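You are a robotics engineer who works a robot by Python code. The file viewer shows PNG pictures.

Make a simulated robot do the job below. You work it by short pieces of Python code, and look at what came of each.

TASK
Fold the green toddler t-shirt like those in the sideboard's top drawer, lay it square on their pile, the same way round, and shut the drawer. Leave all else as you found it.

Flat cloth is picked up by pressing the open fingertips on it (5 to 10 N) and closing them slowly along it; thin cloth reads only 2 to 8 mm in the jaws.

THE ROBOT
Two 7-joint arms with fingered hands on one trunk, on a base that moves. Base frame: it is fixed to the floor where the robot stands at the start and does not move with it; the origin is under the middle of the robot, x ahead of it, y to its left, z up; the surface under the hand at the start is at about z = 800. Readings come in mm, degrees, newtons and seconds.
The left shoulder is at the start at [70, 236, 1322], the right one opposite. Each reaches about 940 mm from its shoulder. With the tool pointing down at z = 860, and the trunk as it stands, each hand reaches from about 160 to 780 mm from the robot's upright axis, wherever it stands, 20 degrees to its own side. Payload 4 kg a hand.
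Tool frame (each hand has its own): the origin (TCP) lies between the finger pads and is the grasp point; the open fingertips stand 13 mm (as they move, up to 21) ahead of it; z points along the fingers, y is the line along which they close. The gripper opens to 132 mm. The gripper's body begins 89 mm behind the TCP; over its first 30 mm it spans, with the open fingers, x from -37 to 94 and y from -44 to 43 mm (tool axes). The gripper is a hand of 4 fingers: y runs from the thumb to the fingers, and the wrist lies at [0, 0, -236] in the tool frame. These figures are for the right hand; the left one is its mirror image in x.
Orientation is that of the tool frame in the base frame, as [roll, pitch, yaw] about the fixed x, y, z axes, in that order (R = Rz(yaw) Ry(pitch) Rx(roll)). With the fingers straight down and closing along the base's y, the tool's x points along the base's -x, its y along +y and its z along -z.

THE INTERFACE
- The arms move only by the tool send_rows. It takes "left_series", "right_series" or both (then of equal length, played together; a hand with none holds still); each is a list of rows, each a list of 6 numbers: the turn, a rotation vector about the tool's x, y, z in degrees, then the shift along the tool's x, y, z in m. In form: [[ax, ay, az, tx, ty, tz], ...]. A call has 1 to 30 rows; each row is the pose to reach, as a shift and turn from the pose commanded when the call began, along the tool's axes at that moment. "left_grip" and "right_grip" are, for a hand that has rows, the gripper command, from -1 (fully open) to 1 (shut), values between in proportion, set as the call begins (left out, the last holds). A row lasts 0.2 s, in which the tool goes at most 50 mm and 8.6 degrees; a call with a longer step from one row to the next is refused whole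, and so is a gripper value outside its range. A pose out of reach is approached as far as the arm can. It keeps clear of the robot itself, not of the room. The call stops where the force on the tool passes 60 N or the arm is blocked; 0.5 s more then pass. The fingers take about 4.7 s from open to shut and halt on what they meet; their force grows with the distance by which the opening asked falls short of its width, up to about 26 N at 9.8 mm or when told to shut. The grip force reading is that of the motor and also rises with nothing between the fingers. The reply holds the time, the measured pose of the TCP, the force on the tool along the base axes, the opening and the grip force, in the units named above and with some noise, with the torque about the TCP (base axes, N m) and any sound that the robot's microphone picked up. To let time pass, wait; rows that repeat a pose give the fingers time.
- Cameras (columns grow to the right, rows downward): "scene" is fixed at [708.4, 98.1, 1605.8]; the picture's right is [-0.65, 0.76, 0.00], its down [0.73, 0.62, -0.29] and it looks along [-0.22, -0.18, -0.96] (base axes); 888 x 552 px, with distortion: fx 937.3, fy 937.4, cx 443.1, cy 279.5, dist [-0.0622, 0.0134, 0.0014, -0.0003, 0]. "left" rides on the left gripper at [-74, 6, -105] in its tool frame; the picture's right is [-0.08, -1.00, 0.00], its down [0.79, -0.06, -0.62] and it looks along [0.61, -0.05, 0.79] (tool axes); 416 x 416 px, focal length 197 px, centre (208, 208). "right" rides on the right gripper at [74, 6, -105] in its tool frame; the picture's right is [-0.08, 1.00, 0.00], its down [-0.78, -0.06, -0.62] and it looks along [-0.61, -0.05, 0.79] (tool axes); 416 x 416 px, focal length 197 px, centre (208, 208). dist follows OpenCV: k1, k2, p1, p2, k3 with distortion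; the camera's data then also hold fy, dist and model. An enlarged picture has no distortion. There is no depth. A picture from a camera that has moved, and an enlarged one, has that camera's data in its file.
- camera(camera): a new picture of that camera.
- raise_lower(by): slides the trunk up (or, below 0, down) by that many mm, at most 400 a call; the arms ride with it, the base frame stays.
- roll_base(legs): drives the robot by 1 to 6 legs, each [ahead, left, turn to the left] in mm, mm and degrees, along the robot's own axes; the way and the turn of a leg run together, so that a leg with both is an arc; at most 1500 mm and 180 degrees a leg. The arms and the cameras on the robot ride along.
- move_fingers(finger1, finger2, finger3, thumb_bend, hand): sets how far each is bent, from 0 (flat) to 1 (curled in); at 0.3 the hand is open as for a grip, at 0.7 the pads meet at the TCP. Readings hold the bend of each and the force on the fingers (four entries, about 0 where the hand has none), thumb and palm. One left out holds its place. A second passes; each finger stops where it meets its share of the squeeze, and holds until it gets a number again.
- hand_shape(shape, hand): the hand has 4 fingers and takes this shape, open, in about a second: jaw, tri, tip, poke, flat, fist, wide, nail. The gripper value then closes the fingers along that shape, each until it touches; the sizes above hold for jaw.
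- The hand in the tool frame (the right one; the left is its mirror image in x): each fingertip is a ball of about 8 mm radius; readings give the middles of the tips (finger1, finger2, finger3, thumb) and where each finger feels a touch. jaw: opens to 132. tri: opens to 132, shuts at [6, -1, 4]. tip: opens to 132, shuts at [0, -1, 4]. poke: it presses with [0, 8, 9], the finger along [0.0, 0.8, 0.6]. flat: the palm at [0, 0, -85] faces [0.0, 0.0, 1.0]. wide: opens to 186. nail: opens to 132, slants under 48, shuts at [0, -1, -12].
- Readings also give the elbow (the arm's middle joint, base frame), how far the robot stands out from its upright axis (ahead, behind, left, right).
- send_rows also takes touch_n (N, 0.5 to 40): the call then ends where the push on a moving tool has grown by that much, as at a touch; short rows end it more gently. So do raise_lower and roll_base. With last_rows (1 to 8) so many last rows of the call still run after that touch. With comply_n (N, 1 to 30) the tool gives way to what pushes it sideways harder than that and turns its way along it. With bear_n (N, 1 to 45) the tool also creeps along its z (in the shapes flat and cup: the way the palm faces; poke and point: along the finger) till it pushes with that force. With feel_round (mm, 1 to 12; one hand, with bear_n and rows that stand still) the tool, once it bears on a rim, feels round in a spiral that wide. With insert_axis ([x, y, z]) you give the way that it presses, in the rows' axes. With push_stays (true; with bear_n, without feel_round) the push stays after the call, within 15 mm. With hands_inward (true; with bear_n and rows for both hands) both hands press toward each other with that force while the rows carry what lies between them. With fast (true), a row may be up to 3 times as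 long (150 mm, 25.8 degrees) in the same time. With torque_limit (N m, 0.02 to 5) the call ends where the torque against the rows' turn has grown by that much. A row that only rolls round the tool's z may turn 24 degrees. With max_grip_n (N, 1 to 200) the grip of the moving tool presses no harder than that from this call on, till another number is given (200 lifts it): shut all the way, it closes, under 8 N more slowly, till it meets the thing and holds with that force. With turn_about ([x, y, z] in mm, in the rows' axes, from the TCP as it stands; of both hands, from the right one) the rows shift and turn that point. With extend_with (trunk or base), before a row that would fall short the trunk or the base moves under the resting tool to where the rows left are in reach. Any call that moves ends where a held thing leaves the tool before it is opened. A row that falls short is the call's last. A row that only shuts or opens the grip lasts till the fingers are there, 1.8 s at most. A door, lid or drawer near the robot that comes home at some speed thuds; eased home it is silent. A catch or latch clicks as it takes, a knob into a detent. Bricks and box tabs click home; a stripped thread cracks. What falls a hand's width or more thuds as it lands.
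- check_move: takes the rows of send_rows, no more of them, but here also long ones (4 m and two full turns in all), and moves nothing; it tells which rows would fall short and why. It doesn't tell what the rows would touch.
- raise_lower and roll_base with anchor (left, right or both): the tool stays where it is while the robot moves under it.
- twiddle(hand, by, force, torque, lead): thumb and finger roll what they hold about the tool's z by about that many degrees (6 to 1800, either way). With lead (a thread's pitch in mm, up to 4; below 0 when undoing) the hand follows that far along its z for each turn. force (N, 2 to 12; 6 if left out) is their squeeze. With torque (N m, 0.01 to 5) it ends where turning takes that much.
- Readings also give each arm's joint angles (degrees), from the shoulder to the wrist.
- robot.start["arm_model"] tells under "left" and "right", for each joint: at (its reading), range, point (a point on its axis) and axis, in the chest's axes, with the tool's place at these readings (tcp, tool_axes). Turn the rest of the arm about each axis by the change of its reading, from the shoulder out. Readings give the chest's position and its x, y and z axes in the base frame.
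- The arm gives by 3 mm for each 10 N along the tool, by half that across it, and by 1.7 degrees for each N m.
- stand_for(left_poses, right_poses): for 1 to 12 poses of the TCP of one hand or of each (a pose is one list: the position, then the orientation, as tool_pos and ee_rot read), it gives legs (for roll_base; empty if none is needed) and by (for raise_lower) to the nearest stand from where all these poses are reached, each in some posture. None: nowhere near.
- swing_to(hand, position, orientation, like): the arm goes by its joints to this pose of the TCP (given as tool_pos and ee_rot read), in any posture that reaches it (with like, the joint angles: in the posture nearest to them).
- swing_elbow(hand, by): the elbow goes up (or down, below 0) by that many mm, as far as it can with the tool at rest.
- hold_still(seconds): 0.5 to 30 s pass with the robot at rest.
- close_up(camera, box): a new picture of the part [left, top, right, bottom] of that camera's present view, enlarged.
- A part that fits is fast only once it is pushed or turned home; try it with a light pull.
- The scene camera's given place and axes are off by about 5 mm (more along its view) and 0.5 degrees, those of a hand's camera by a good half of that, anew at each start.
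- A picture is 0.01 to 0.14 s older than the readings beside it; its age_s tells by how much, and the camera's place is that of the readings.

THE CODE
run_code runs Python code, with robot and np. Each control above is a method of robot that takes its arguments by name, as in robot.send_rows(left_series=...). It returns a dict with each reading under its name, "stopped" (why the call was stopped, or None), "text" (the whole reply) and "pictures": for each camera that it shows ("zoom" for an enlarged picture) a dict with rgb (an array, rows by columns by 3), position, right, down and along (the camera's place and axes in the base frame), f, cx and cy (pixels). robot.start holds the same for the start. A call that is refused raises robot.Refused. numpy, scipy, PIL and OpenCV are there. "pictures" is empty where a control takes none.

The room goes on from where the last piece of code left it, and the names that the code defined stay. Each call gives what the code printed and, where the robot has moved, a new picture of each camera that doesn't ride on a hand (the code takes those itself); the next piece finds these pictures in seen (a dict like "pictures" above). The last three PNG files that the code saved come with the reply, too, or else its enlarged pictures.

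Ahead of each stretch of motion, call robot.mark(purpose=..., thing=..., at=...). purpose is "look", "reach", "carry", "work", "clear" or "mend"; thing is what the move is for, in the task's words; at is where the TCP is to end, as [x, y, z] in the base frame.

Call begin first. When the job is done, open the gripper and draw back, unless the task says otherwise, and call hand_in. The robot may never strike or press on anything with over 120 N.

Request:
begin()

```text
The code runs in /workdir/runs/start0.
clock: 0.0
left_tool_pos: [625.9, 211.7, 922.3]
left_ee_rot: [180.0, -0.3, 179.5]
left_ft_force: [0.0, 0.0, 0.0]
left_wrist_torque: [0.0, 0.0, 0.0]
left_opening: 131.8
left_grip_force: 0.1
left_shape: jaw
left_bend: [0.3, 0.3, 0.3, 0.3]
left_finger forces: [0.0, 0.0, 0.0, 0.0, 0.0, 0.0]
left_fingertips: [[-22.5, 74.1, 5.4], [-0.2, 74.5, 4.8], [23.4, 74.1, 5.7], [0.0, -76.2, 3.2]]
left_joint angles: [32.3, -0.9, -2.9, 81.6, 2.1, -113.9, 90.5]
left_elbow: [282.1, 229.1, 1045.1]
right_tool_pos: [567.9, -275.9, 1003.6]
right_ee_rot: [-179.7, -0.5, -180.0]
right_ft_force: [0.0, 0.0, 0.0]
right_wrist_torque: [0.0, 0.0, 0.0]
right_opening: 131.9
right_grip_force: 0.0
right_shape: jaw
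right_bend: [0.3, 0.3, 0.3, 0.3]
right_finger forces: [0.0, 0.0, 0.1, 0.0, 0.0, 0.0]
right_fingertips: [[23.1, 74.4, 5.4], [0.6, 74.2, 5.0], [-22.0, 73.8, 4.7], [0.3, -75.2, 4.1]]
right_joint angles: [110.2, 39.1, -122.6, 92.9, -70.2, 14.5, 51.8]
right_elbow: [343.9, -434.0, 1405.0]
trunk travel left (down, up): [-801.0, 139.0]
robot x, y, heading: [0.7, -1.2, -0.0]
stands out: [730.0, 290.0, 300.0, 520.0]
chest position: [5.2, -0.7, 1321.4]
chest axes: [[1.0, 0.0, -0.004], [0.0, 1.0, 0.0006], [0.004, -0.0006, 1.0]]
at 0 s; pictures: scene
```

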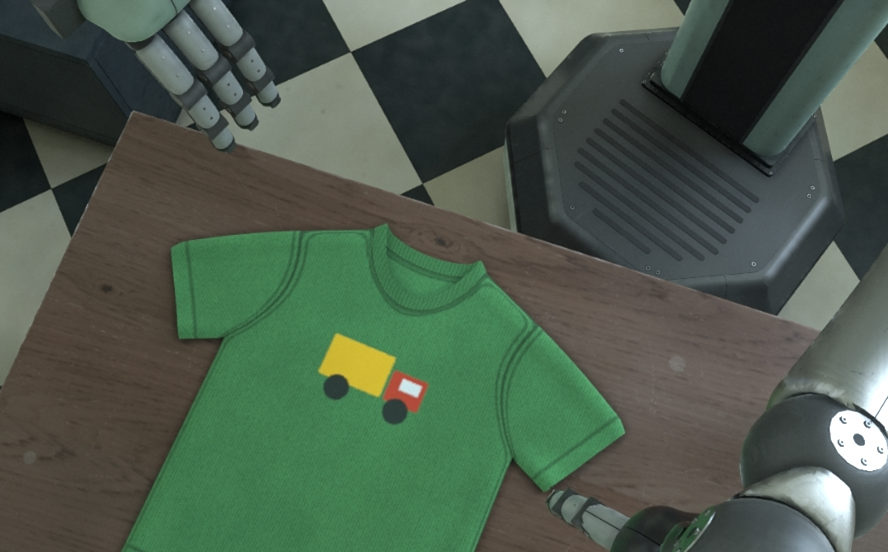

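```python
from PIL import Image
import json
print(robot.start.keys())
print(robot.start['arm_model'])
def save(p,name,s=1):
    im=Image.fromarray(np.asarray(p['rgb']).astype(np.uint8))
    if s!=1: im=im.resize((int(im.width*s),int(im.height*s)),Image.LANCZOS)
    im.save(name)
pl=robot.camera(camera='left'); pr=robot.camera(camera='right')
print(pl['text'])
L=pl['pictures']['left'];R_=pr['pictures']['right']
print({k:v for k,v in L.items() if k!='rgb'})
print({k:v for k,v in R_.items() if k!='rgb'})
print({k:v for k,v in robot.start['pictures']['scene'].items() if k!='rgb'})
save(L,'l0.png',2);save(R_,'r0.png',2)
```

```text
dict_keys(['stopped', 'text', 'clock', 'left_tool_pos', 'left_ee_rot', 'left_ft_force', 'left_wrist_torque', 'left_opening', 'left_grip_force', 'left_shape', 'left_bend', 'left_finger forces', 'left_fingertips', 'left_joint angles', 'left_elbow', 'right_tool_pos', 'right_ee_rot', 'right_ft_force', 'right_wrist_torque', 'right_opening', 'right_grip_force', 'right_shape', 'right_bend', 'right_finger forces', 'right_fingertips', 'right_joint angles', 'right_elbow', 'trunk travel left (down, up)', 'robot x, y, heading', 'stands out', 'chest position', 'chest axes', 'pictures', 'arm_model'])
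{'left': {'at': [32.28, -0.88, -2.86, 81.6, 2.07, -113.94, 90.54], 'range': [[-66.0, 170.0], [-23.0, 147.0], [-147.0, 147.0], [2.0, 144.0], [-84.0, 84.0], [-115.0, 115.0], [-172.0, 172.0]], 'point': [[64.7, 163.1, 0.4], [64.7, 236.3, 0.4], [120.7, 234.7, -87.5], [277.8, 229.2, -275.6], [546.0, 214.6, -189.8], [617.6, 213.4, -157.7], [617.7, 213.3, -212.7]], 'axis': [[0.0, -1.0, 0.0006], [0.8433, 0.0003, 0.5375], [-0.5374, 0.0159, 0.8432], [-0.0503, -0.9986, -0.0132], [-0.4087, 0.0085, 0.9127], [-0.0174, -0.9998, 0.0015], [-0.0032, 0.0016, 1.0]], 'slides': [False, False, False, False, False, False, False], 'tcp': [618.3, 213.0, -394.1], 'tool_axes': [[-1.0, 0.0079, -0.0033], [0.0079, 1.0, -0.0016], [0.0032, -0.0016, -1.0]]}, 'right': {'at': [110.19, 39.12, -122.59, 92.86, -70.2, 14.54, 51.77], 'range': [[-66.0, 170.0], [-23.0, 147.0], [-147.0, 147.0], [2.0, 144.0], [-84.0, 84.0], [-115.0, 115.0], [-172.0, 172.0]], 'point': [[64.7, -161.4, 0.6], [64.7, -234.7, 0.7], [140.5, -300.4, 28.9], [338.8, -433.3, 84.8], [544.5, -260.3, -0.5], [559.9, -273.0, -76.4], [559.9, -273.4, -131.4]], 'axis': [[0.0, -1.0, 0.0006], [0.3488, -0.0006, -0.9372], [0.7271, -0.6307, 0.271], [0.0246, 0.4185, 0.9079], [0.7605, -0.5973, 0.2547], [0.6188, 0.7855, -0.0057], [-0.0005, -0.0068, -1.0]], 'slides': [False, False, False, False, False, False, False], 'tcp': [559.8, -274.6, -312.7], 'tool_axes': [[-1.0, 0.0001, 0.0005], [0.0001, 1.0, -0.0068], [-0.0005, -0.0068, -1.0]]}}
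taken
{'position': array([ 699.5,  217.5, 1027.7]), 'right': array([ 6.930e-02, -9.976e-01,  4.000e-04]), 'down': array([-0.7829, -0.0542,  0.6198]), 'along': array([-0.6183, -0.0432, -0.7847]), 'f': 196.8, 'cx': 208.0, 'cy': 208.0, 'age_s': 0.036}
{'position': array([ 494.9, -269.1, 1110.1]), 'right': array([ 0.0776,  0.997 , -0.0063]), 'down': array([ 0.7896, -0.0575,  0.611 ]), 'along': array([ 0.6088, -0.0524, -0.7916]), 'f': 196.8, 'cx': 208.0, 'cy': 208.0, 'age_s': 0.043}
{'position': array([ 708.4,   98.1, 1605.8]), 'right': array([-0.6451,  0.7641,  0.    ]), 'down': array([ 0.7322,  0.6182, -0.2858]), 'along': array([-0.2184, -0.1844, -0.9583]), 'f': 937.3, 'cx': 443.1, 'cy': 279.5, 'fy': 937.4, 'dist': array([-0.0622,  0.0134,  0.0014, -0.0003,  0.    ]), 'model': 'radial', 'age_s': 0.094}
at 0 s; pictures: l0.png, r0.png
```

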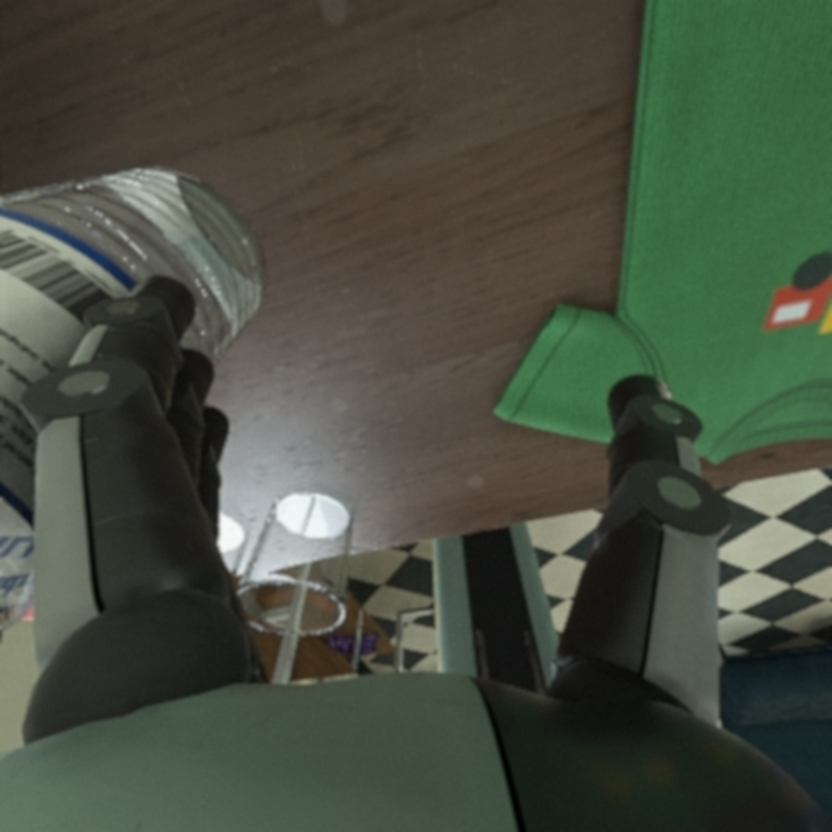

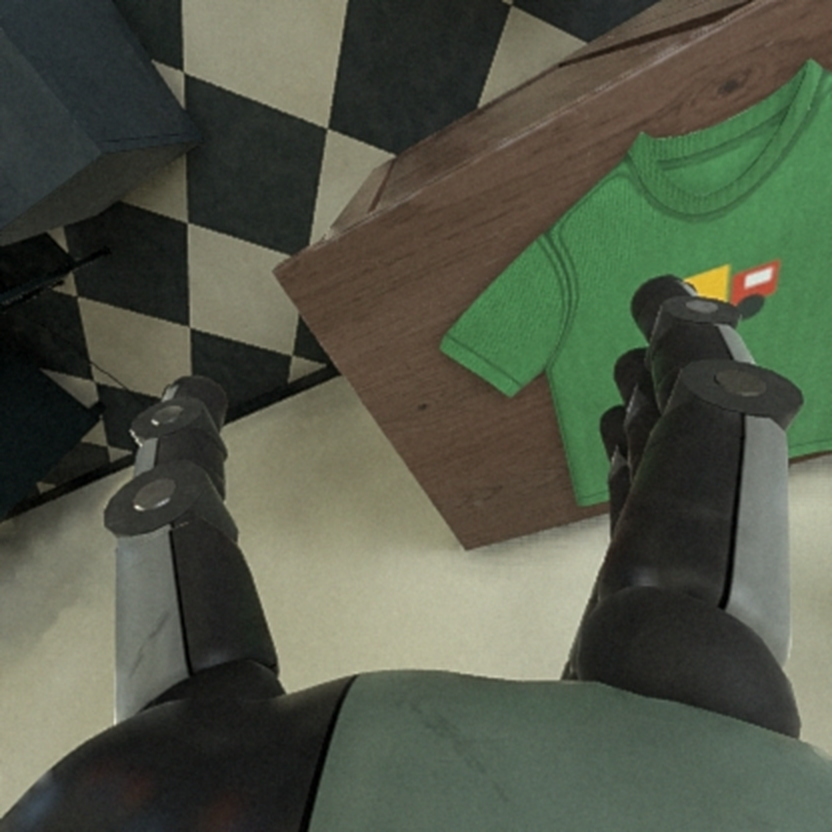

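```python
import cv2
from scipy.spatial.transform import Rotation as Rot
np.set_printoptions(precision=1,suppress=True)
def ray(p,u,v):
    fx=p['f'];fy=p.get('fy',fx)
    if 'dist' in p and p['dist'] is not None:
        K=np.array([[fx,0,p['cx']],[0,fy,p['cy']],[0,0,1]])
        x,y=cv2.undistortPoints(np.array([[[u,v]]],float),K,np.array(p['dist'],float))[0,0]
    else: x=(u-p['cx'])/fx;y=(v-p['cy'])/fy
    d=np.array(p['along'])+x*np.array(p['right'])+y*np.array(p['down'])
    return np.array(p['position'],float),d/np.linalg.norm(d)
def onz(p,u,v,z=800):
    o,d=ray(p,u,v);return o+d*(z-o[2])/d[2]
def proj(p,P):
    P=np.atleast_2d(P)-np.array(p['position'])
    c=np.stack([P@np.array(p['right']),P@np.array(p['down']),P@np.array(p['along'])],1)
    x=c[:,0]/c[:,2];y=c[:,1]/c[:,2]
    if 'dist' in p and p['dist'] is not None:
        k1,k2,p1,p2,k3=p['dist'];r2=x*x+y*y;k=1+k1*r2+k2*r2*r2+k3*r2**3
        x,y=x*k+2*p1*x*y+p2*(r2+2*x*x),y*k+p1*(r2+2*y*y)+2*p2*x*y
    return np.stack([p['cx']+p['f']*x,p['cy']+p.get('fy',p['f'])*y],1)
def tri(rays):
    A=np.zeros((3,3));b=np.zeros(3)
    for o,d in rays:
        M=np.eye(3)-np.outer(d,d);A+=M;b+=M@o
    P=np.linalg.solve(A,b)
    return P,[np.linalg.norm(np.cross(P-o,d)) for o,d in rays]
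S0=robot.start['pictures']['scene']
pts=dict(corner=(133,111),edge2=(820,330),side=(0,388),slA1=(172,246),slA2=(179,338),pitA=(222,338),colA=(386,224),colB=(482,261),slB1=(625,432),slB2=(545,491),pitB=(513,459),hemA=(124,549),sideB=(476,550),shA=(300,231),shB=(536,325))
for k,v in pts.items(): print(k,onz(S0,*v))
print('tri corner',tri([ray(S0,133,111),ray(R_,274/2,270/2)]))
print('tri slA1',tri([ray(S0,172,246),ray(R_,441/2,346/2)]))
print('tri colA',tri([ray(S0,386,224),ray(R_,641/2,133/2)]))
print('tri colB',tri([ray(S0,482,261),ray(R_,811/2,60/2),ray(L,712/2,463/2)]))
print('tri slB1',tri([ray(S0,625,432),ray(L,495/2,414/2)]))
print('tri slB2',tri([ray(S0,545,491),ray(L,558/2,305/2)]))
for v in [(466,549),(578,505),(800,460),(274,270)]: print(v,onz(R_,v[0]/2,v[1]/2))
for v in [(262,280),(160,168),(312,515),(225,535),(645,0),(300,565),(800,470)]: print('L',v,onz(L,v[0]/2,v[1]/2))
z=robot.close_up(camera='right',box=[130,0,416,160])
z=robot.close_up(camera='left',box=[0,180,280,400])
```

```text
corner [ 587.5 -392.4  800. ]
edge2 [343.6 230.1 800. ]
side [ 851.8 -290.5  800. ]
slA1 [ 659.7 -266.4  800. ]
slA2 [ 716.7 -200.7  800. ]
pitA [ 691.9 -171.5  800. ]
colA [ 518. -131.  800.]
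colB [488.8 -41.4 800. ]
slB1 [528.3 150.5 800. ]
slB2 [611.4 128.7 800. ]
pitB [608.1  91.2 800. ]
hemA [ 875.8 -109.2  800. ]
sideB [685.9 114.9 800. ]
shA [ 573.7 -186.6  800. ]
shB [503.8  33.  800. ]
tri corner (array([ 585.7, -393. ,  794.5]), [np.float64(2.5887770512862502), np.float64(2.5887770512861454)])
tri slA1 (array([ 658.5, -263.5,  802. ]), [np.float64(2.258955137113697), np.float64(2.2589551371135217)])
tri colA (array([ 517.3, -130. ,  801.8]), [np.float64(1.1692199233061287), np.float64(1.1692199233059595)])
tri colB (array([488.4, -40.1, 800.1]), [np.float64(1.319234406047823), np.float64(0.5159516401297825), np.float64(1.1287259075504887)])
tri slB1 (array([530.1, 149.6, 806. ]), [np.float64(0.6531183776851558), np.float64(0.6531183776852033)])
tri slB2 (array([612.7, 128.1, 805.8]), [np.float64(0.6856293896615802), np.float64(0.6856293896616009)])
(466, 549) [ 963.5 -240.1  800. ]
(578, 505) [ 882.2 -106.   800. ]
(800, 460) [823.4 119.4 800. ]
(274, 270) [ 582.8 -388.4  800. ]
L (262, 280) [614.1 300.9 800. ]
L (160, 168) [666.6 341.4 800. ]
L (312, 515) [397.7 292.4 800. ]
L (225, 535) [360.9 379.3 800. ]
L (645, 0) [739.  127.9 800. ]
L (300, 565) [312.5 312.8 800. ]
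L (800, 470) [ 485.2 -115.9  800. ]
at 0 s; pictures: 004_zoom.png, 005_zoom.png
```

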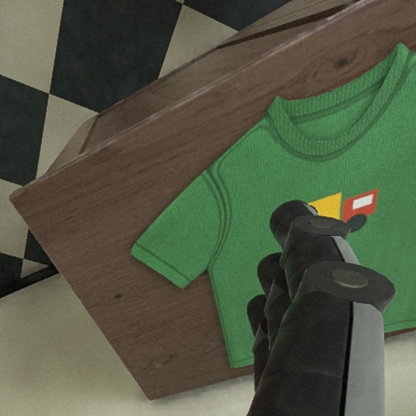

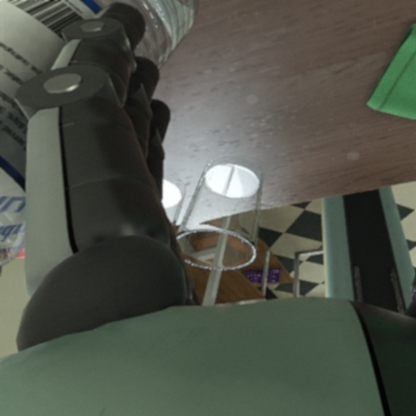

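```python
z1=robot.close_up(camera='right',box=[250,0,400,70])['pictures']['zoom']
z2=robot.close_up(camera='right',box=[130,20,290,150])['pictures']['zoom']
print(z1['rgb'].shape)
save(z1,'a.png',2);save(z2,'b.png',2)
z3=robot.close_up(camera='scene',box=[380,0,888,360])['pictures']['zoom']
save(z3,'c.png',1)
print(robot.close_up.__doc__)
```

```text
(416, 416, 3)
None
at 0 s; pictures: a.png, b.png, c.png
```

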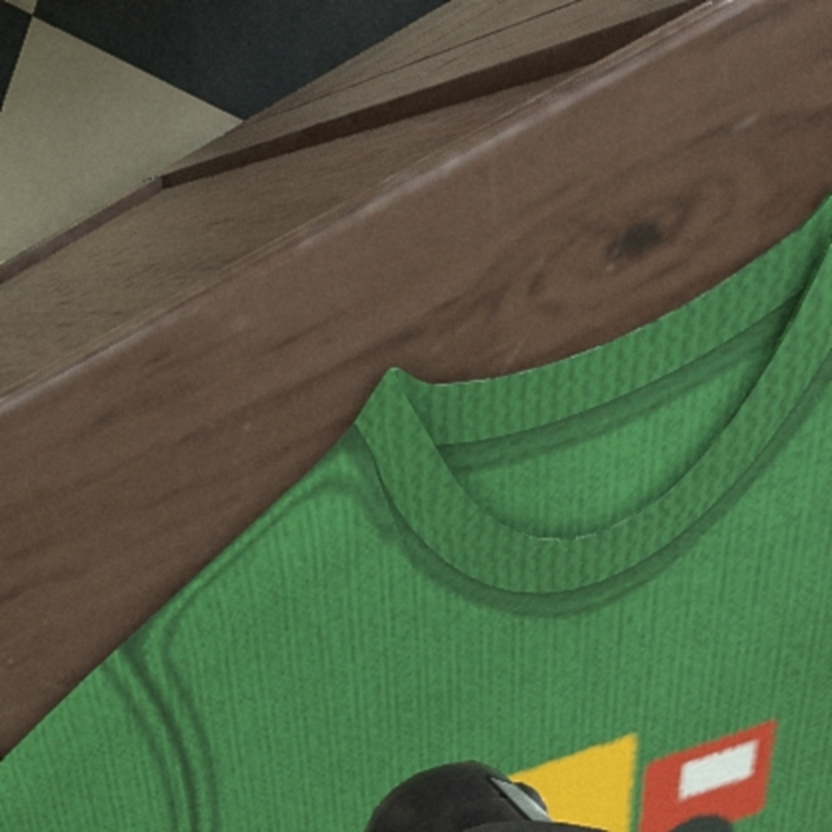

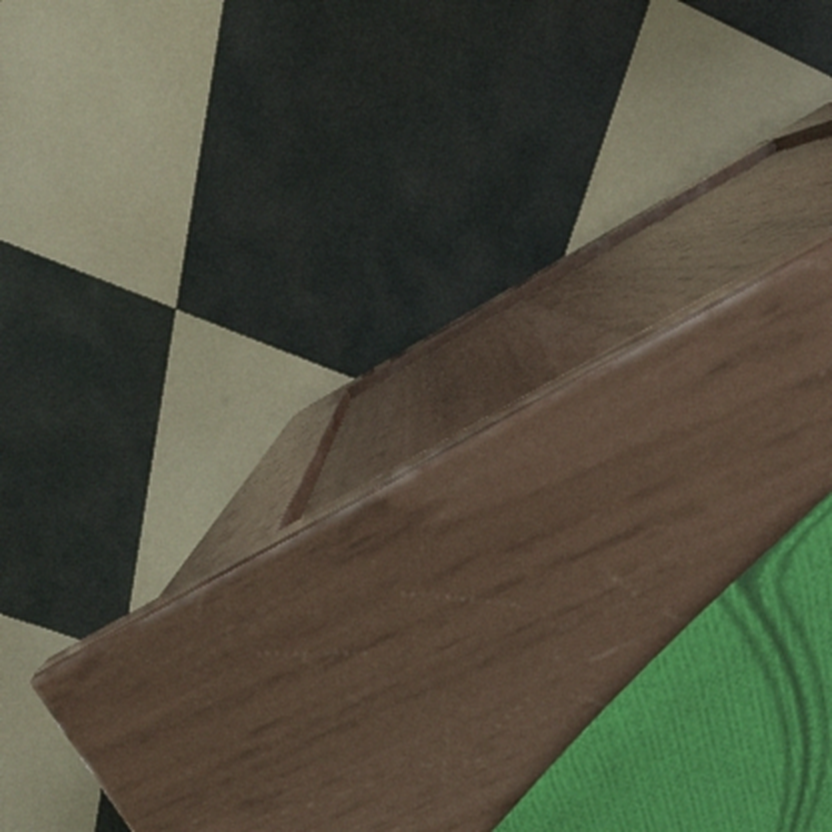

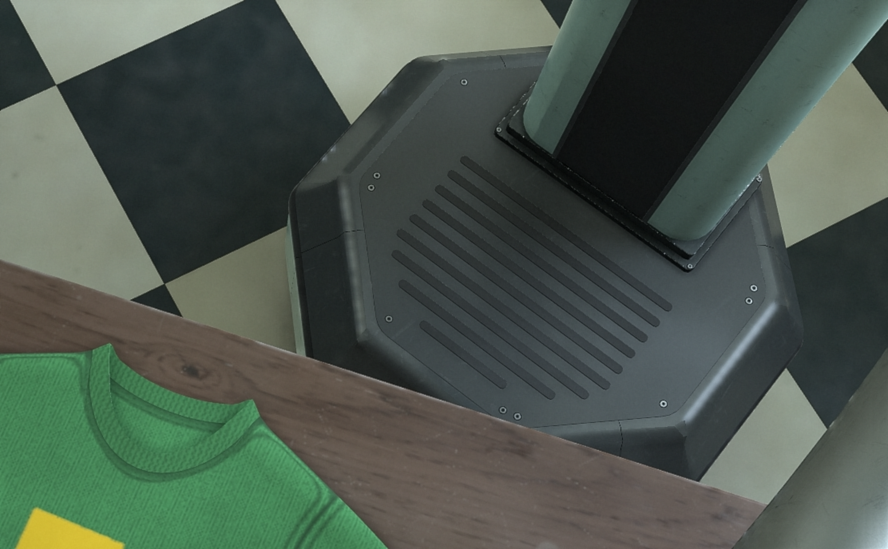

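```python
th=np.radians(21.4)
U=np.array([np.cos(th),np.sin(th),0]);V=np.array([-np.sin(th),np.cos(th),0]);Z=np.array([0,0,1.])
def uv(P): P=np.asarray(P,float); return np.stack([P@U,P@V,P@Z],-1)
def xy(u,v,z): return u*U+v*V+z*Z
def onu(p,a,b,u):
    o,d=ray(p,a,b);return o+d*(u-o@U)/(d@U)
for q in [(163,186),(700,8),(430,105),(160,176),(430,85),(690,0)]:
    print(q,[uv(onu(z1,q[0]/2,q[1]/2,u)) for u in (404,415,425)])
print('blue box',[uv(onz(S0,*q,z=0)) for q in [(110,145),(0,112),(175,110)]], uv(onz(R_,100,72,0)))
print('column',[ (onz(S0,*q,z=z)) for q in [(643,82),(770,175)] for z in (200,300)])
print('base',[ (onz(S0,*q,z=z)) for q in [(507,125),(592,35),(843,215),(778,312)] for z in (150,250)])
z4=robot.close_up(camera='left',box=[260,220,416,376])['pictures']['zoom'];save(z4,'a.png',2)
z5=robot.close_up(camera='left',box=[90,230,240,380])['pictures']['zoom'];save(z5,'b.png',2)
z6=robot.close_up(camera='left',box=[0,70,240,340])['pictures']['zoom'];save(z6,'c.png',2)
print('sofa',[uv(onz(L,q[0]/2,q[1]/2,0)) for q in [(725,655),(830,648),(390,650),(430,670),(560,660)]])
```

```text
(163, 186) [array([ 404. , -227. ,  349.4]), array([ 415. , -172.7,  147.3]), array([ 425. , -123.4,  -36.4])]
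(700, 8) [array([ 404. , -223.3,  761.3]), array([ 415. , -168.1,  668.6]), array([ 425. , -117.9,  584.4])]
(430, 105) [array([ 404. , -233.2,  657.1]), array([ 415. , -180.6,  536.7]), array([ 425. , -132.8,  427.3])]
(160, 176) [array([ 404. , -202.2,  255.2]), array([ 415. , -141.4,   28.1]), array([ 425. ,  -86.1, -178.4])]
(430, 85) [array([ 404. , -208.1,  600.6]), array([ 415. , -148.8,  465.3]), array([425. , -94.9, 342.3])]
(690, 0) [array([ 404. , -212.9,  740.2]), array([ 415., -155.,  642.]), array([ 425. , -102.3,  552.6])]
blue box [array([  193.1, -1001.3,     0. ]), array([  197.2, -1235.1,     0. ]), array([  87. , -913.2,    0. ])] [ 192.8 -916.     0. ]
column [array([ -93.7, -139.2,  200. ]), array([ -36.7, -122.3,  300. ]), array([-92.9, 120.6, 200. ]), array([-35.9, 119. , 300. ])]
base [array([  95.6, -276.4,  150. ]), array([ 137.7, -250.6,  250. ]), array([-138.7, -272.1,  150. ]), array([ -80.5, -246.6,  250. ]), array([-142.1,  256.9,  150. ]), array([-83.6, 246. , 250. ]), array([ 68.9, 267. , 150. ]), array([112.8, 255.4, 250. ])]
sofa [array([-2496.2, -1112.7,     0. ]), array([-2575.4, -1719.7,     0. ]), array([-1779.7,   905.8,     0. ]), array([-2168.4,   757.3,     0. ]), array([-2260.4,   -98.6,     0. ])]
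at 0 s; pictures: a.png, b.png, c.png
```

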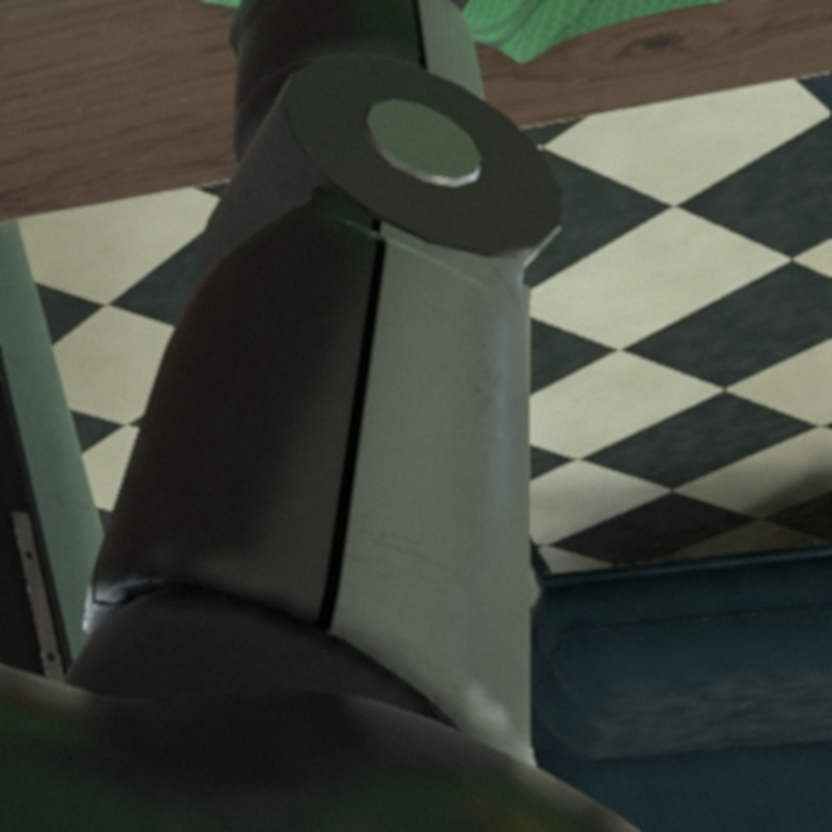

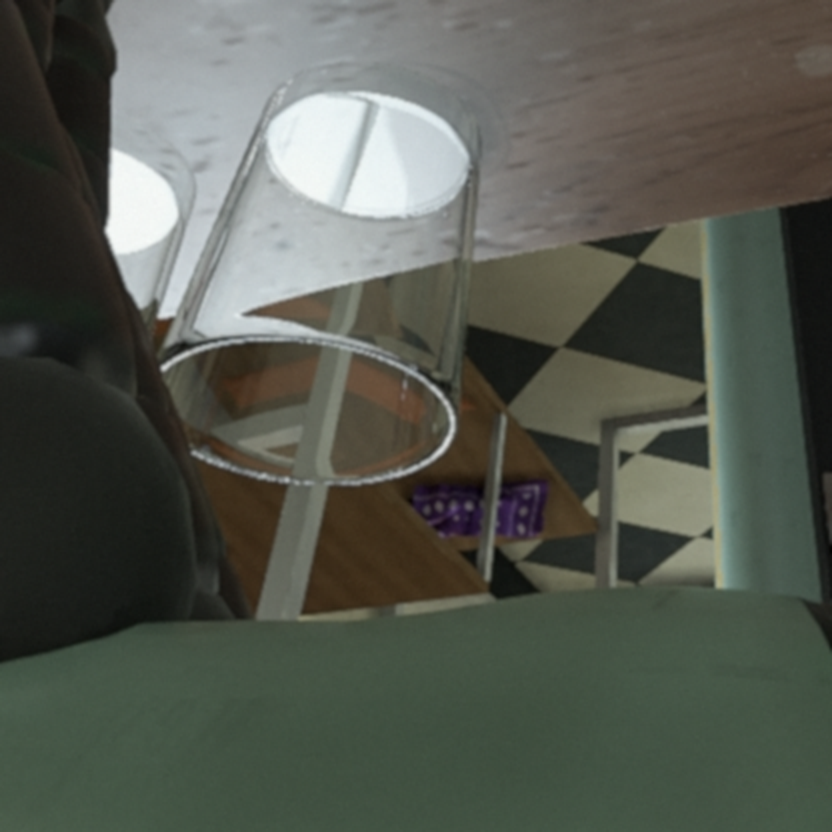

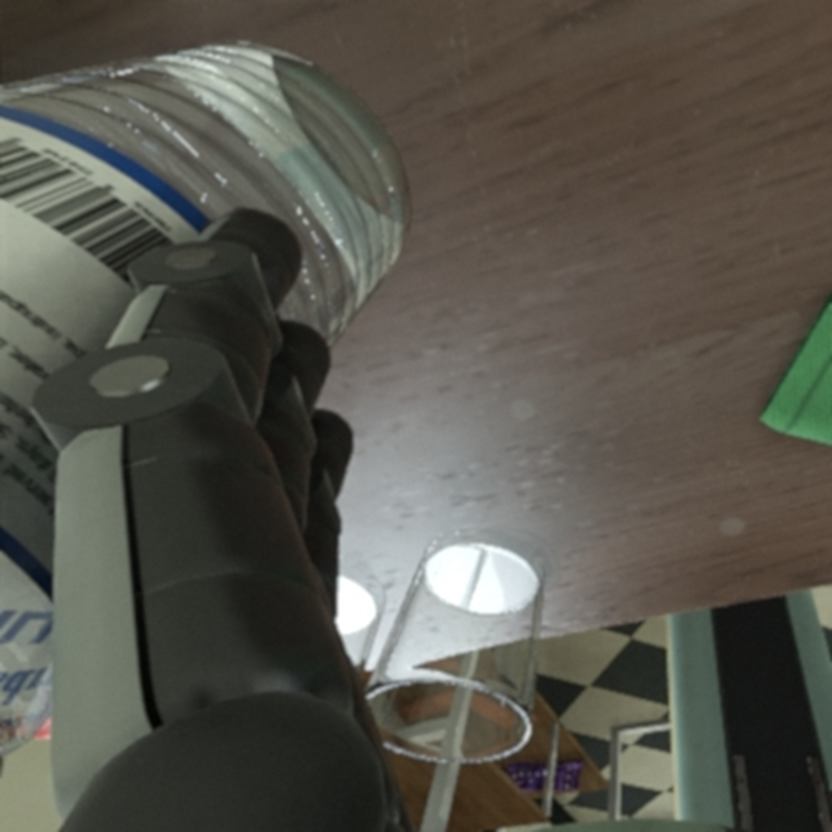

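```python
last=robot.start
def show(r,hands=('left','right')):
    global last
    last=r
    print('t',r['clock'],'stopped',r['stopped'],'base',r['robot x, y, heading'],'chest z',r['chest position'][2])
    for h in hands:
        print(h,'uvz',uv(r[h+'_tool_pos']),'rot',np.array(r[h+'_ee_rot']),'F(uvz)',uv(r[h+'_ft_force']),'open',r[h+'_opening'],'grip',r[h+'_grip_force'],'q',np.array(r[h+'_joint angles']),'elb',uv(r[h+'_elbow']))
def cam(c): return robot.camera(camera=c)['pictures'][c]
def zoom(c,box): return robot.close_up(camera=c,box=list(box))['pictures']['zoom']
tgt=xy(-200,-275,0)
a=np.radians(21.4)
# body-frame way for an arc
d=Rot.from_euler('z',-a/2).apply(tgt)*(a/2)/np.sin(a/2)
print(d)
robot.mark(purpose='reach',thing="the sideboard's top drawer",at=list(xy(426,-63,922)))
r=robot.roll_base(legs=[[float(d[0]),float(d[1]),21.4]])
show(r);print(r['text'][-400:]);print(uv([*r['robot x, y, heading'][:2],0]))
L1=cam('left');R1=cam('right');save(L1,'l.png',2);save(R1,'r.png',2)
```

```text
[-146.3 -309.1    0. ]
t 2.4 stopped None base [-82.0, -328.7, 21.4] chest z 1321.4
left uvz [428.6 -63.5 921.1] rot [-179.9   -0.4 -159.1] F(uvz) [-0.1  0.   0.2] open 131.8 grip 0.1 q [  32.3   -0.8   -2.9   81.4    2.1 -113.9   90.6] elb [  84.1  -48.1 1045. ]
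right uvz [ 370.4 -551.  1003.6] rot [-179.6   -0.6 -158.6] F(uvz) [-0.1  0.   0.1] open 131.9 grip 0.1 q [ 110.1   39.  -122.6   92.7  -70.2   14.7   51.7] elb [ 146.1 -710.2 1403.8]
2.0, 73.8, 4.7], [0.3, -75.2, 4.1]]
right_joint angles: [110.1, 39.0, -122.6, 92.7, -70.2, 14.7, 51.7]
right_elbow: [395.1, -607.9, 1403.8]
trunk travel left (down, up): [-801.0, 139.0]
robot x, y, heading: [-82.0, -328.7, 21.4]
stands out: [730.0, 290.0, 300.0, 520.0]
chest position: [-78.7, -326.1, 1321.4]
chest axes: [[0.9314, 0.3639, -0.0049], [-0.3639, 0.9314, -0.0012], [0.0041, 0.0028, 1.0]]
[-196.3 -276.1    0. ]
at 2 s; pictures: scene, l.png, r.png
```

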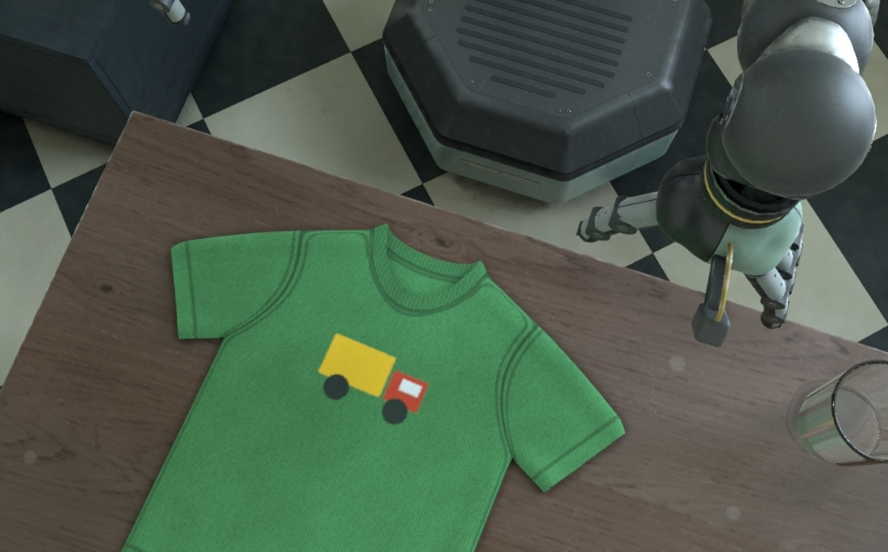

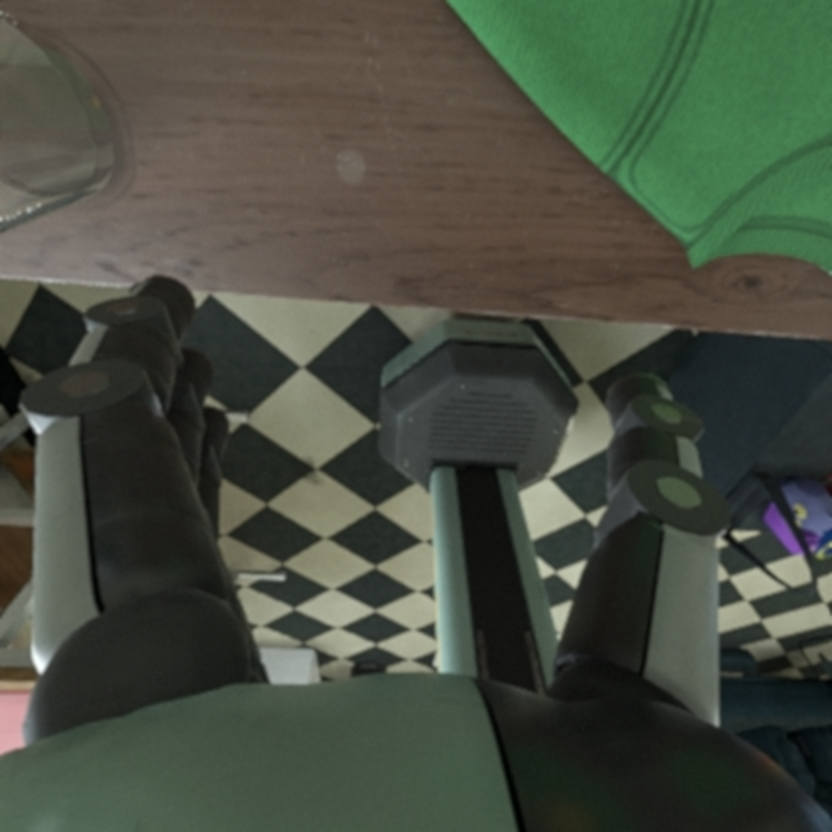

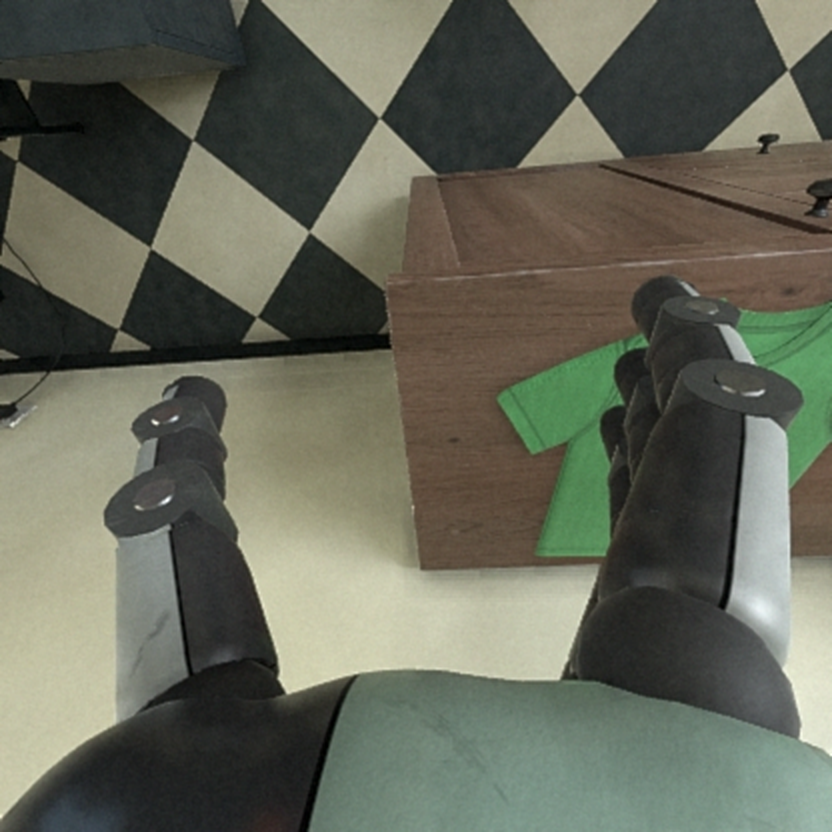

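```python
za=zoom('right',[336,50,416,130]);save(za,'a.png',2)
for q in [(768,140),(823,190),(762,152),(817,213),(601,165),(830,232),(413,177),(402,275),(388,283)]:
    print(q,[uv(onu(R1,q[0]/2,q[1]/2,u)) for u in (380,390,404,415)])
print('floor corner',uv(onz(R1,413/2,177/2,0)),uv(onz(R1,601/2,165/2,50)))
print('top',[uv(onz(R1,a/2,b/2,800)) for a,b in [(388,283),(421,569),(830,250),(830,555),(536,555)]])
S1=seen['scene']
print([uv(onz(S1,*q)) for q in [(133,111),(888,352),(790,410),(830,385),(825,455)]])
AM=robot.start['arm_model']
def fk(h,q,chest):
    m=AM[h];cp,cR=chest
    R=np.eye(3);t=np.zeros(3);pts=[];axs=[]
    for i in range(7):
        ax=np.array(m['axis'][i]);ax=ax/np.linalg.norm(ax);p=np.array(m['point'][i])
        pts.append(cp+cR@(R@p+t));axs.append(cR@R@ax)
        Ri=Rot.from_rotvec(ax*np.radians(q[i]-m['at'][i])).as_matrix()
        t=R@(p-Ri@p)+t;R=R@Ri
    P=cp+cR@(R@np.array(m['tcp'])+t);T=cR@R@np.array(m['tool_axes']).T
    return P,T,np.array(pts),np.array(axs)
def chest_of(r): return np.array(r['chest position']),np.array(r['chest axes']).T
for h in ('left','right'):
    P,T,pts,_=fk(h,last[h+'_joint angles'],chest_of(last));print(P,last[h+'_tool_pos'],Rot.from_matrix(T).as_euler('xyz',degrees=True),last[h+'_ee_rot'],pts[3],last[h+'_elbow'])
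print(last['chest axes'])
```

```text
(768, 140) [array([380. ,  47.5, 283.1]), array([390. , 119.4, 182.6]), array([404. , 220. ,  41.8]), array([415. , 299.1, -68.7])]
(823, 190) [array([ 380. , -188.1,  704.5]), array([ 390. , -144.9,  655.2]), array([404. , -84.3, 586.2]), array([415. , -36.7, 532. ])]
(762, 152) [array([380. , -55.6, 424.5]), array([390. ,   3.7, 341.1]), array([404. ,  86.8, 224.4]), array([415. , 152.1, 132.8])]
(817, 213) [array([ 380. , -251.2,  780.7]), array([ 390. , -215.6,  740.6]), array([ 404. , -165.7,  684.6]), array([ 415. , -126.6,  640.5])]
(601, 165) [array([ 380. , -277.5,  410. ]), array([ 390. , -245.1,  324.9]), array([ 404. , -199.8,  205.7]), array([ 415. , -164.1,  112.1])]
(830, 232) [array([ 380. , -280.8,  830.3]), array([ 390. , -248.8,  796.2]), array([ 404. , -204. ,  748.6]), array([ 415. , -168.8,  711.2])]
(413, 177) [array([ 380. , -561.5,  351.8]), array([ 390. , -563.6,  259.6]), array([ 404. , -566.6,  130.6]), array([ 415. , -568.9,   29.2])]
(402, 275) [array([ 380. , -561.7,  851. ]), array([ 390. , -563.8,  819.5]), array([ 404. , -566.8,  775.4]), array([ 415. , -569.2,  740.7])]
(388, 283) [array([ 380. , -570. ,  864.4]), array([ 390. , -573.2,  834.6]), array([ 404. , -577.6,  792.8]), array([ 415. , -581. ,  759.9])]
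floor corner [ 418.2 -569.6    0. ] [ 422.3 -140.5   50. ]
top [array([ 401.6, -576.8,  800. ]), array([ 808.4, -579.3,  800. ]), array([ 401.9, -245.4,  800. ]), array([810.3, -28.1, 800. ]), array([ 784.4, -421.1,  800. ])]
[array([ 403.8, -579.7,  800. ]), array([403.9, 151.7, 800. ]), array([482.6,  79.1, 800. ]), array([449.8, 108. , 800. ]), array([510.9, 116.9, 800. ])]
[417.7  96.8 923. ] [422.2, 97.3, 921.1] [-179.9   -0.2 -159. ] [-179.9, -0.4, -159.1] [  95.4  -11.8 1044.2] [95.9, -14.1, 1045.0]
[ 541.1 -378.6 1005.7] [545.9, -377.9, 1003.6] [-179.6   -0.5 -158.6] [-179.6, -0.6, -158.6] [ 395.2 -605.4 1404.8] [395.1, -607.9, 1403.8]
[[0.9314, 0.3639, -0.0049], [-0.3639, 0.9314, -0.0012], [0.0041, 0.0028, 1.0]]
at 2 s; pictures: a.png
```

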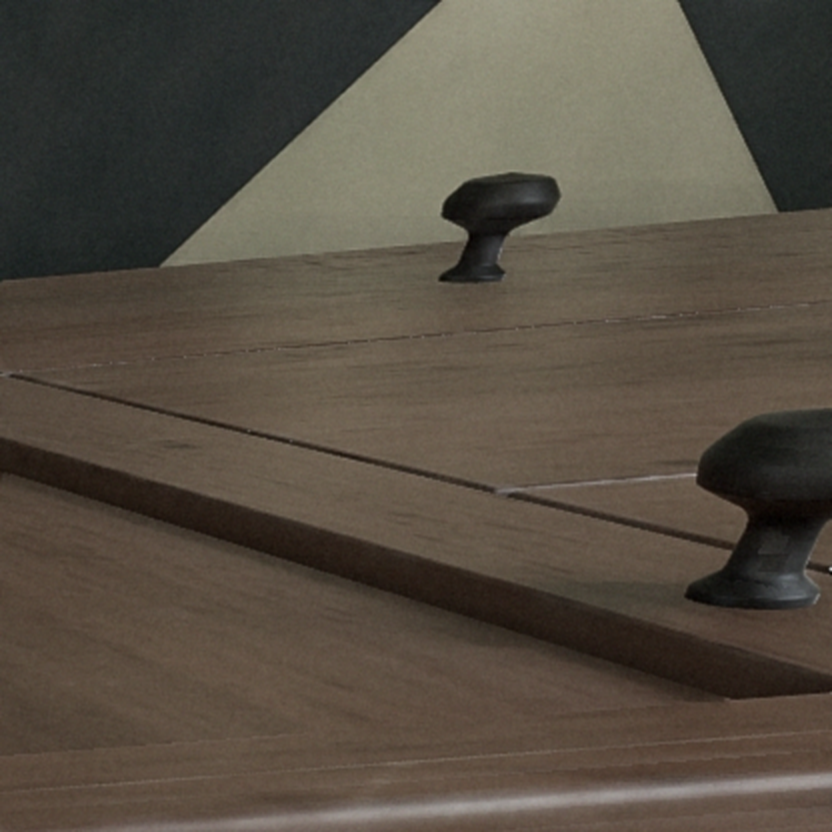

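```python
from scipy.interpolate import PchipInterpolator, CubicSpline
from scipy.spatial.transform import Slerp, RotationSpline
B=np.stack([U,V,Z],1)   # sideboard axes in base
def pose(h,r=None):
    r=r or last
    return np.array(r[h+'_tool_pos'],float),Rot.from_euler('xyz',r[h+'_ee_rot'],degrees=True).as_matrix()
def ori(z,y):
    "tool axes given in sideboard (u,v,z) frame"
    z=np.array(z,float);z/=np.linalg.norm(z);y=np.array(y,float);y-=z*(y@z);y/=np.linalg.norm(y)
    return B@np.stack([np.cross(y,z),y,z],1)
def rows_from(p0,R0,poses):
    return [[*map(float,Rot.from_matrix(R0.T@R).as_rotvec(degrees=True)),*map(float,R0.T@(p-p0)/1000)] for p,R in poses]
def curve(way,vmax=40,wmax=7.5,n=None,ease=True):
    "way: list of (p,R) incl. start. returns list of poses, one for each row"
    P=np.array([w[0] for w in way]);Rs=Rot.from_matrix(np.array([w[1] for w in way]))
    dl=np.linalg.norm(np.diff(P,axis=0),axis=1);da=np.degrees((Rs[:-1].inv()*Rs[1:]).magnitude())
    s=np.r_[0,np.cumsum(np.maximum(np.maximum(dl/vmax,da/wmax),1e-3))]
    f=PchipInterpolator(s,P) if len(way)>2 else (lambda t:np.array([np.interp(t,s,P[:,k]) for k in range(3)]).T)
    sl=Slerp(s,Rs)
    N=n or max(2,int(np.ceil(s[-1]))+(2 if ease else 0))
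    while True:
        w=np.ones(N)
        if ease and N>=4: w[0]=w[-1]=0.35;w[1]=w[-2]=0.75
        t=np.clip(np.cumsum(w)/w.sum()*s[-1],0,s[-1])
        out=list(zip(f(t),sl(t).as_matrix()))
        pp=np.array([P[0]]+[o[0] for o in out]);rr=Rot.from_matrix(np.array([way[0][1]]+[o[1] for o in out]))
        if n or (np.linalg.norm(np.diff(pp,axis=0),axis=1).max()<49 and np.degrees((rr[:-1].inv()*rr[1:]).magnitude()).max()<8.4): return out
        N+=1
def fwd(t,yaw=0): 
    t=np.radians(t);return ori([np.cos(t),0,-np.sin(t)],[0,1,0])
p0,R0=pose('left')
way=[(p0,R0),(xy(330,-20,900),fwd(62)),(xy(280,80,800),fwd(33)),(xy(290,155,715),fwd(10))]
ps=curve(way);print(len(ps))
rows=rows_from(p0,R0,ps)
print(robot.check_move(left_series=rows)['text'])
rows2=rows_from(p0,R0,ps+[(xy(400,160,700),fwd(8)),(xy(250,160,700),fwd(8)),(xy(100,160,700),fwd(8))])
print(robot.check_move(left_series=rows2)['text'])
```

```text
13
every row is in reach
left fingertips at the last pose, as now bent (base frame): [[193.0, 321.0, 739.0], [190.0, 320.0, 716.0], [186.0, 318.0, 694.0], [243.0, 180.0, 716.0]]
every row is in reach
left fingertips at the last pose, as now bent (base frame): [[14.0, 256.0, 724.0], [11.0, 255.0, 701.0], [8.0, 254.0, 678.0], [65.0, 115.0, 701.0]]
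at 2 s; pictures: scene
```

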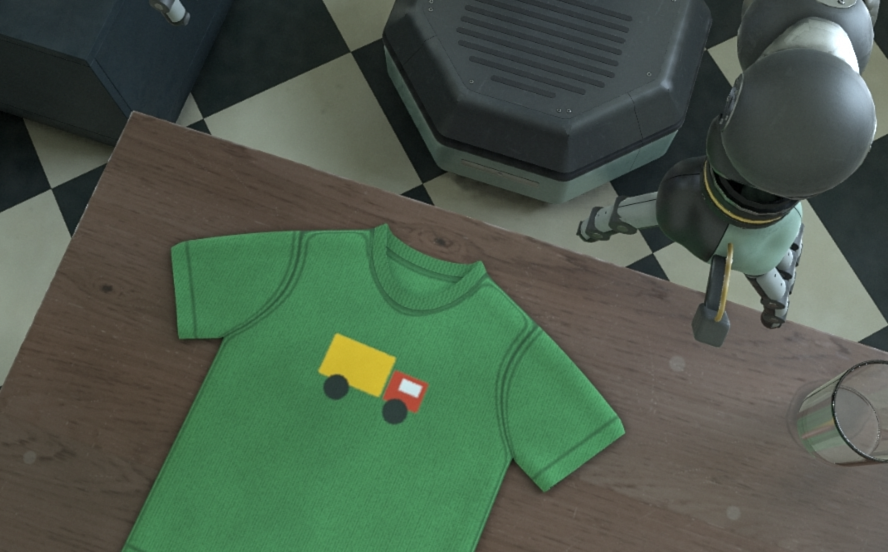

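```python
robot.mark(purpose='reach',thing="the top drawer's knob",at=list(xy(290,155,715)))
r=robot.send_rows(left_series=rows,left_grip=0.0)
show(r,['left']);print(r['left_fingertips'])
L2=cam('left');save(L2,'l.png',2)
```

```text
t 6.5 stopped None base [-81.9, -329.2, 21.4] chest z 1321.9
left uvz [288.5 154.7 716.8] rot [ 179.3   80.1 -159.3] F(uvz) [-0.2 -0.   0.2] open 65.5 grip 0.2 q [-11.4   5.9  34.8  62.3 -38.4  24.2  79. ] elb [-171.2   12.4  979.9]
[[-22.8, 40.2, 5.2], [-0.6, 41.0, 5.4], [23.5, 41.0, 4.1], [0.2, -42.3, 4.4]]
at 6 s; pictures: scene, l.png
```

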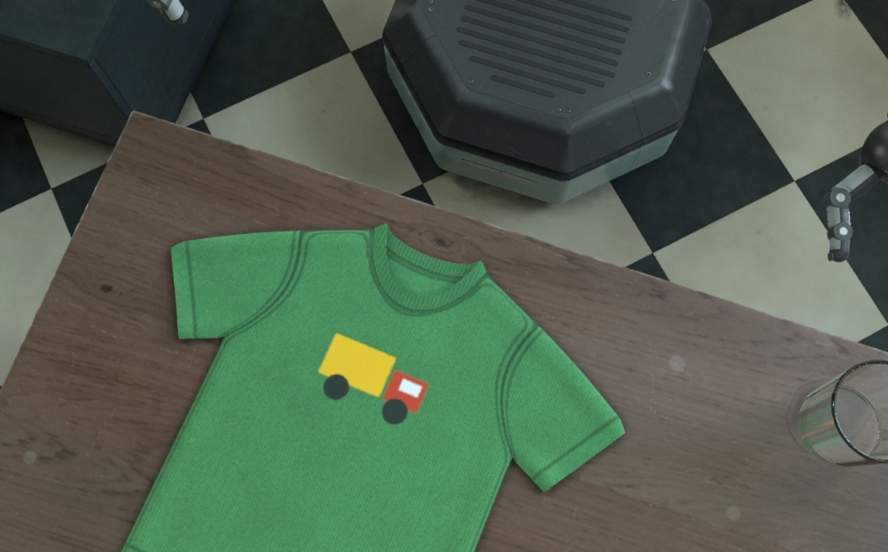

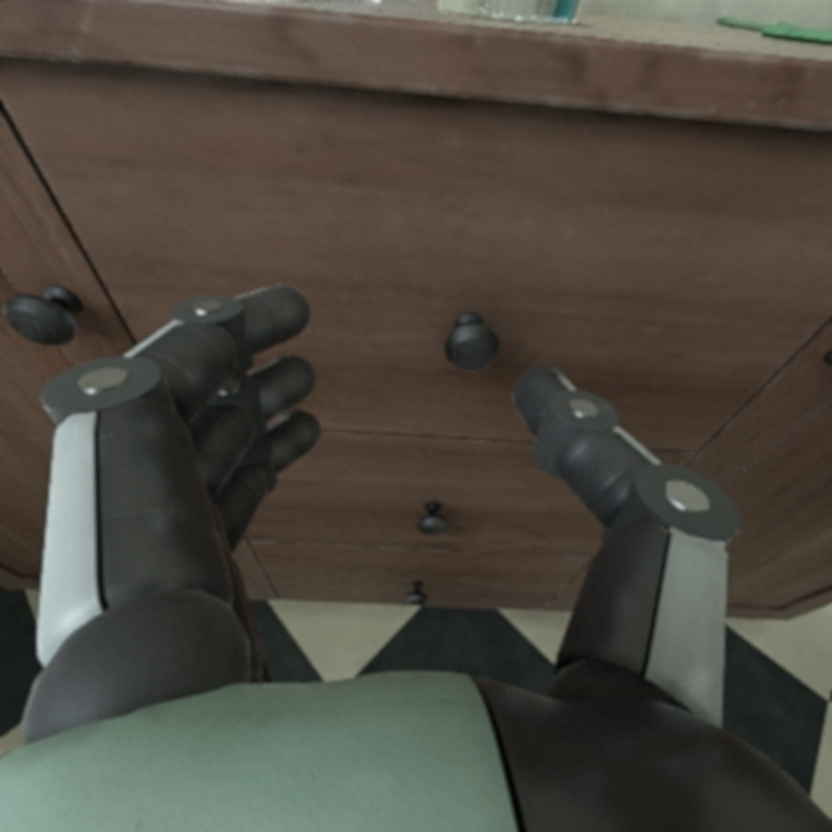

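```python
zb=zoom('left',[200,135,270,205]);save(zb,'a.png',2)
print(uv(L2['position']))
print('bottom knob head',(lambda t:(uv(t[0]),t[1]))(tri([ray(L2,415/2,598/2),ray(za,502/2,198/2)])))
print('bottom knob base',(lambda t:(uv(t[0]),t[1]))(tri([ray(L2,417/2,584/2),ray(za,473/2,274/2)])))
print('gap corner top/mid',(lambda t:(uv(t[0]),t[1]))(tri([ray(L2,697/2,452/2),ray(za,500/2,491/2)])))
for n,q in dict(base=(469,322),head=(472,346),hl=(446,346),hr=(498,346),gapR=(697,452),gapL=(140,345),topedge=(415,16),topedge2=(415,92),knob2=(433,508)).items():
    print(n,[uv(onu(L2,q[0]/2,q[1]/2,u)) for u in (392,404,418)])
```

```text
[196.5 161.  808.2]
bottom knob head (array([388.8, 117.9, 185.6]), [np.float64(2.283934575094905), np.float64(2.28393457509508)])
bottom knob base (array([410.4, 115.6, 187.7]), [np.float64(0.6751234080628589), np.float64(0.6751234080629732)])
gap corner top/mid (array([ 413.6, -110.9,  542. ]), [np.float64(0.8332183945722933), np.float64(0.8332183945724565)])
base [array([392. , 122.7, 677. ]), array([404. , 120.3, 668.9]), array([418. , 117.6, 659.5])]
head [array([392. , 117.8, 659.9]), array([404. , 115.1, 650.8]), array([418. , 112. , 640.2])]
hl [array([392. , 133.8, 658.5]), array([404. , 132.1, 649.3]), array([418. , 130.1, 638.6])]
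hr [array([392. , 101.9, 661.2]), array([404. ,  98.2, 652.2]), array([418. ,  94. , 641.7])]
gapR [array([392. , -82.8, 569.5]), array([404. , -97.8, 554.9]), array([ 418. , -115.3,  537.8])]
gapL [array([392. , 324.1, 643.1]), array([404. , 334.1, 632.9]), array([418. , 345.7, 621.1])]
topedge [array([392. , 163.3, 799.8]), array([404. , 163.4, 799.3]), array([418. , 163.6, 798.7])]
topedge2 [array([392. , 161.8, 779.2]), array([404. , 161.8, 777.4]), array([418. , 161.9, 775.4])]
knob2 [array([392. , 120.3, 457.8]), array([404. , 117.8, 436.3]), array([418. , 114.9, 411.2])]
at 6 s; pictures: a.png
```

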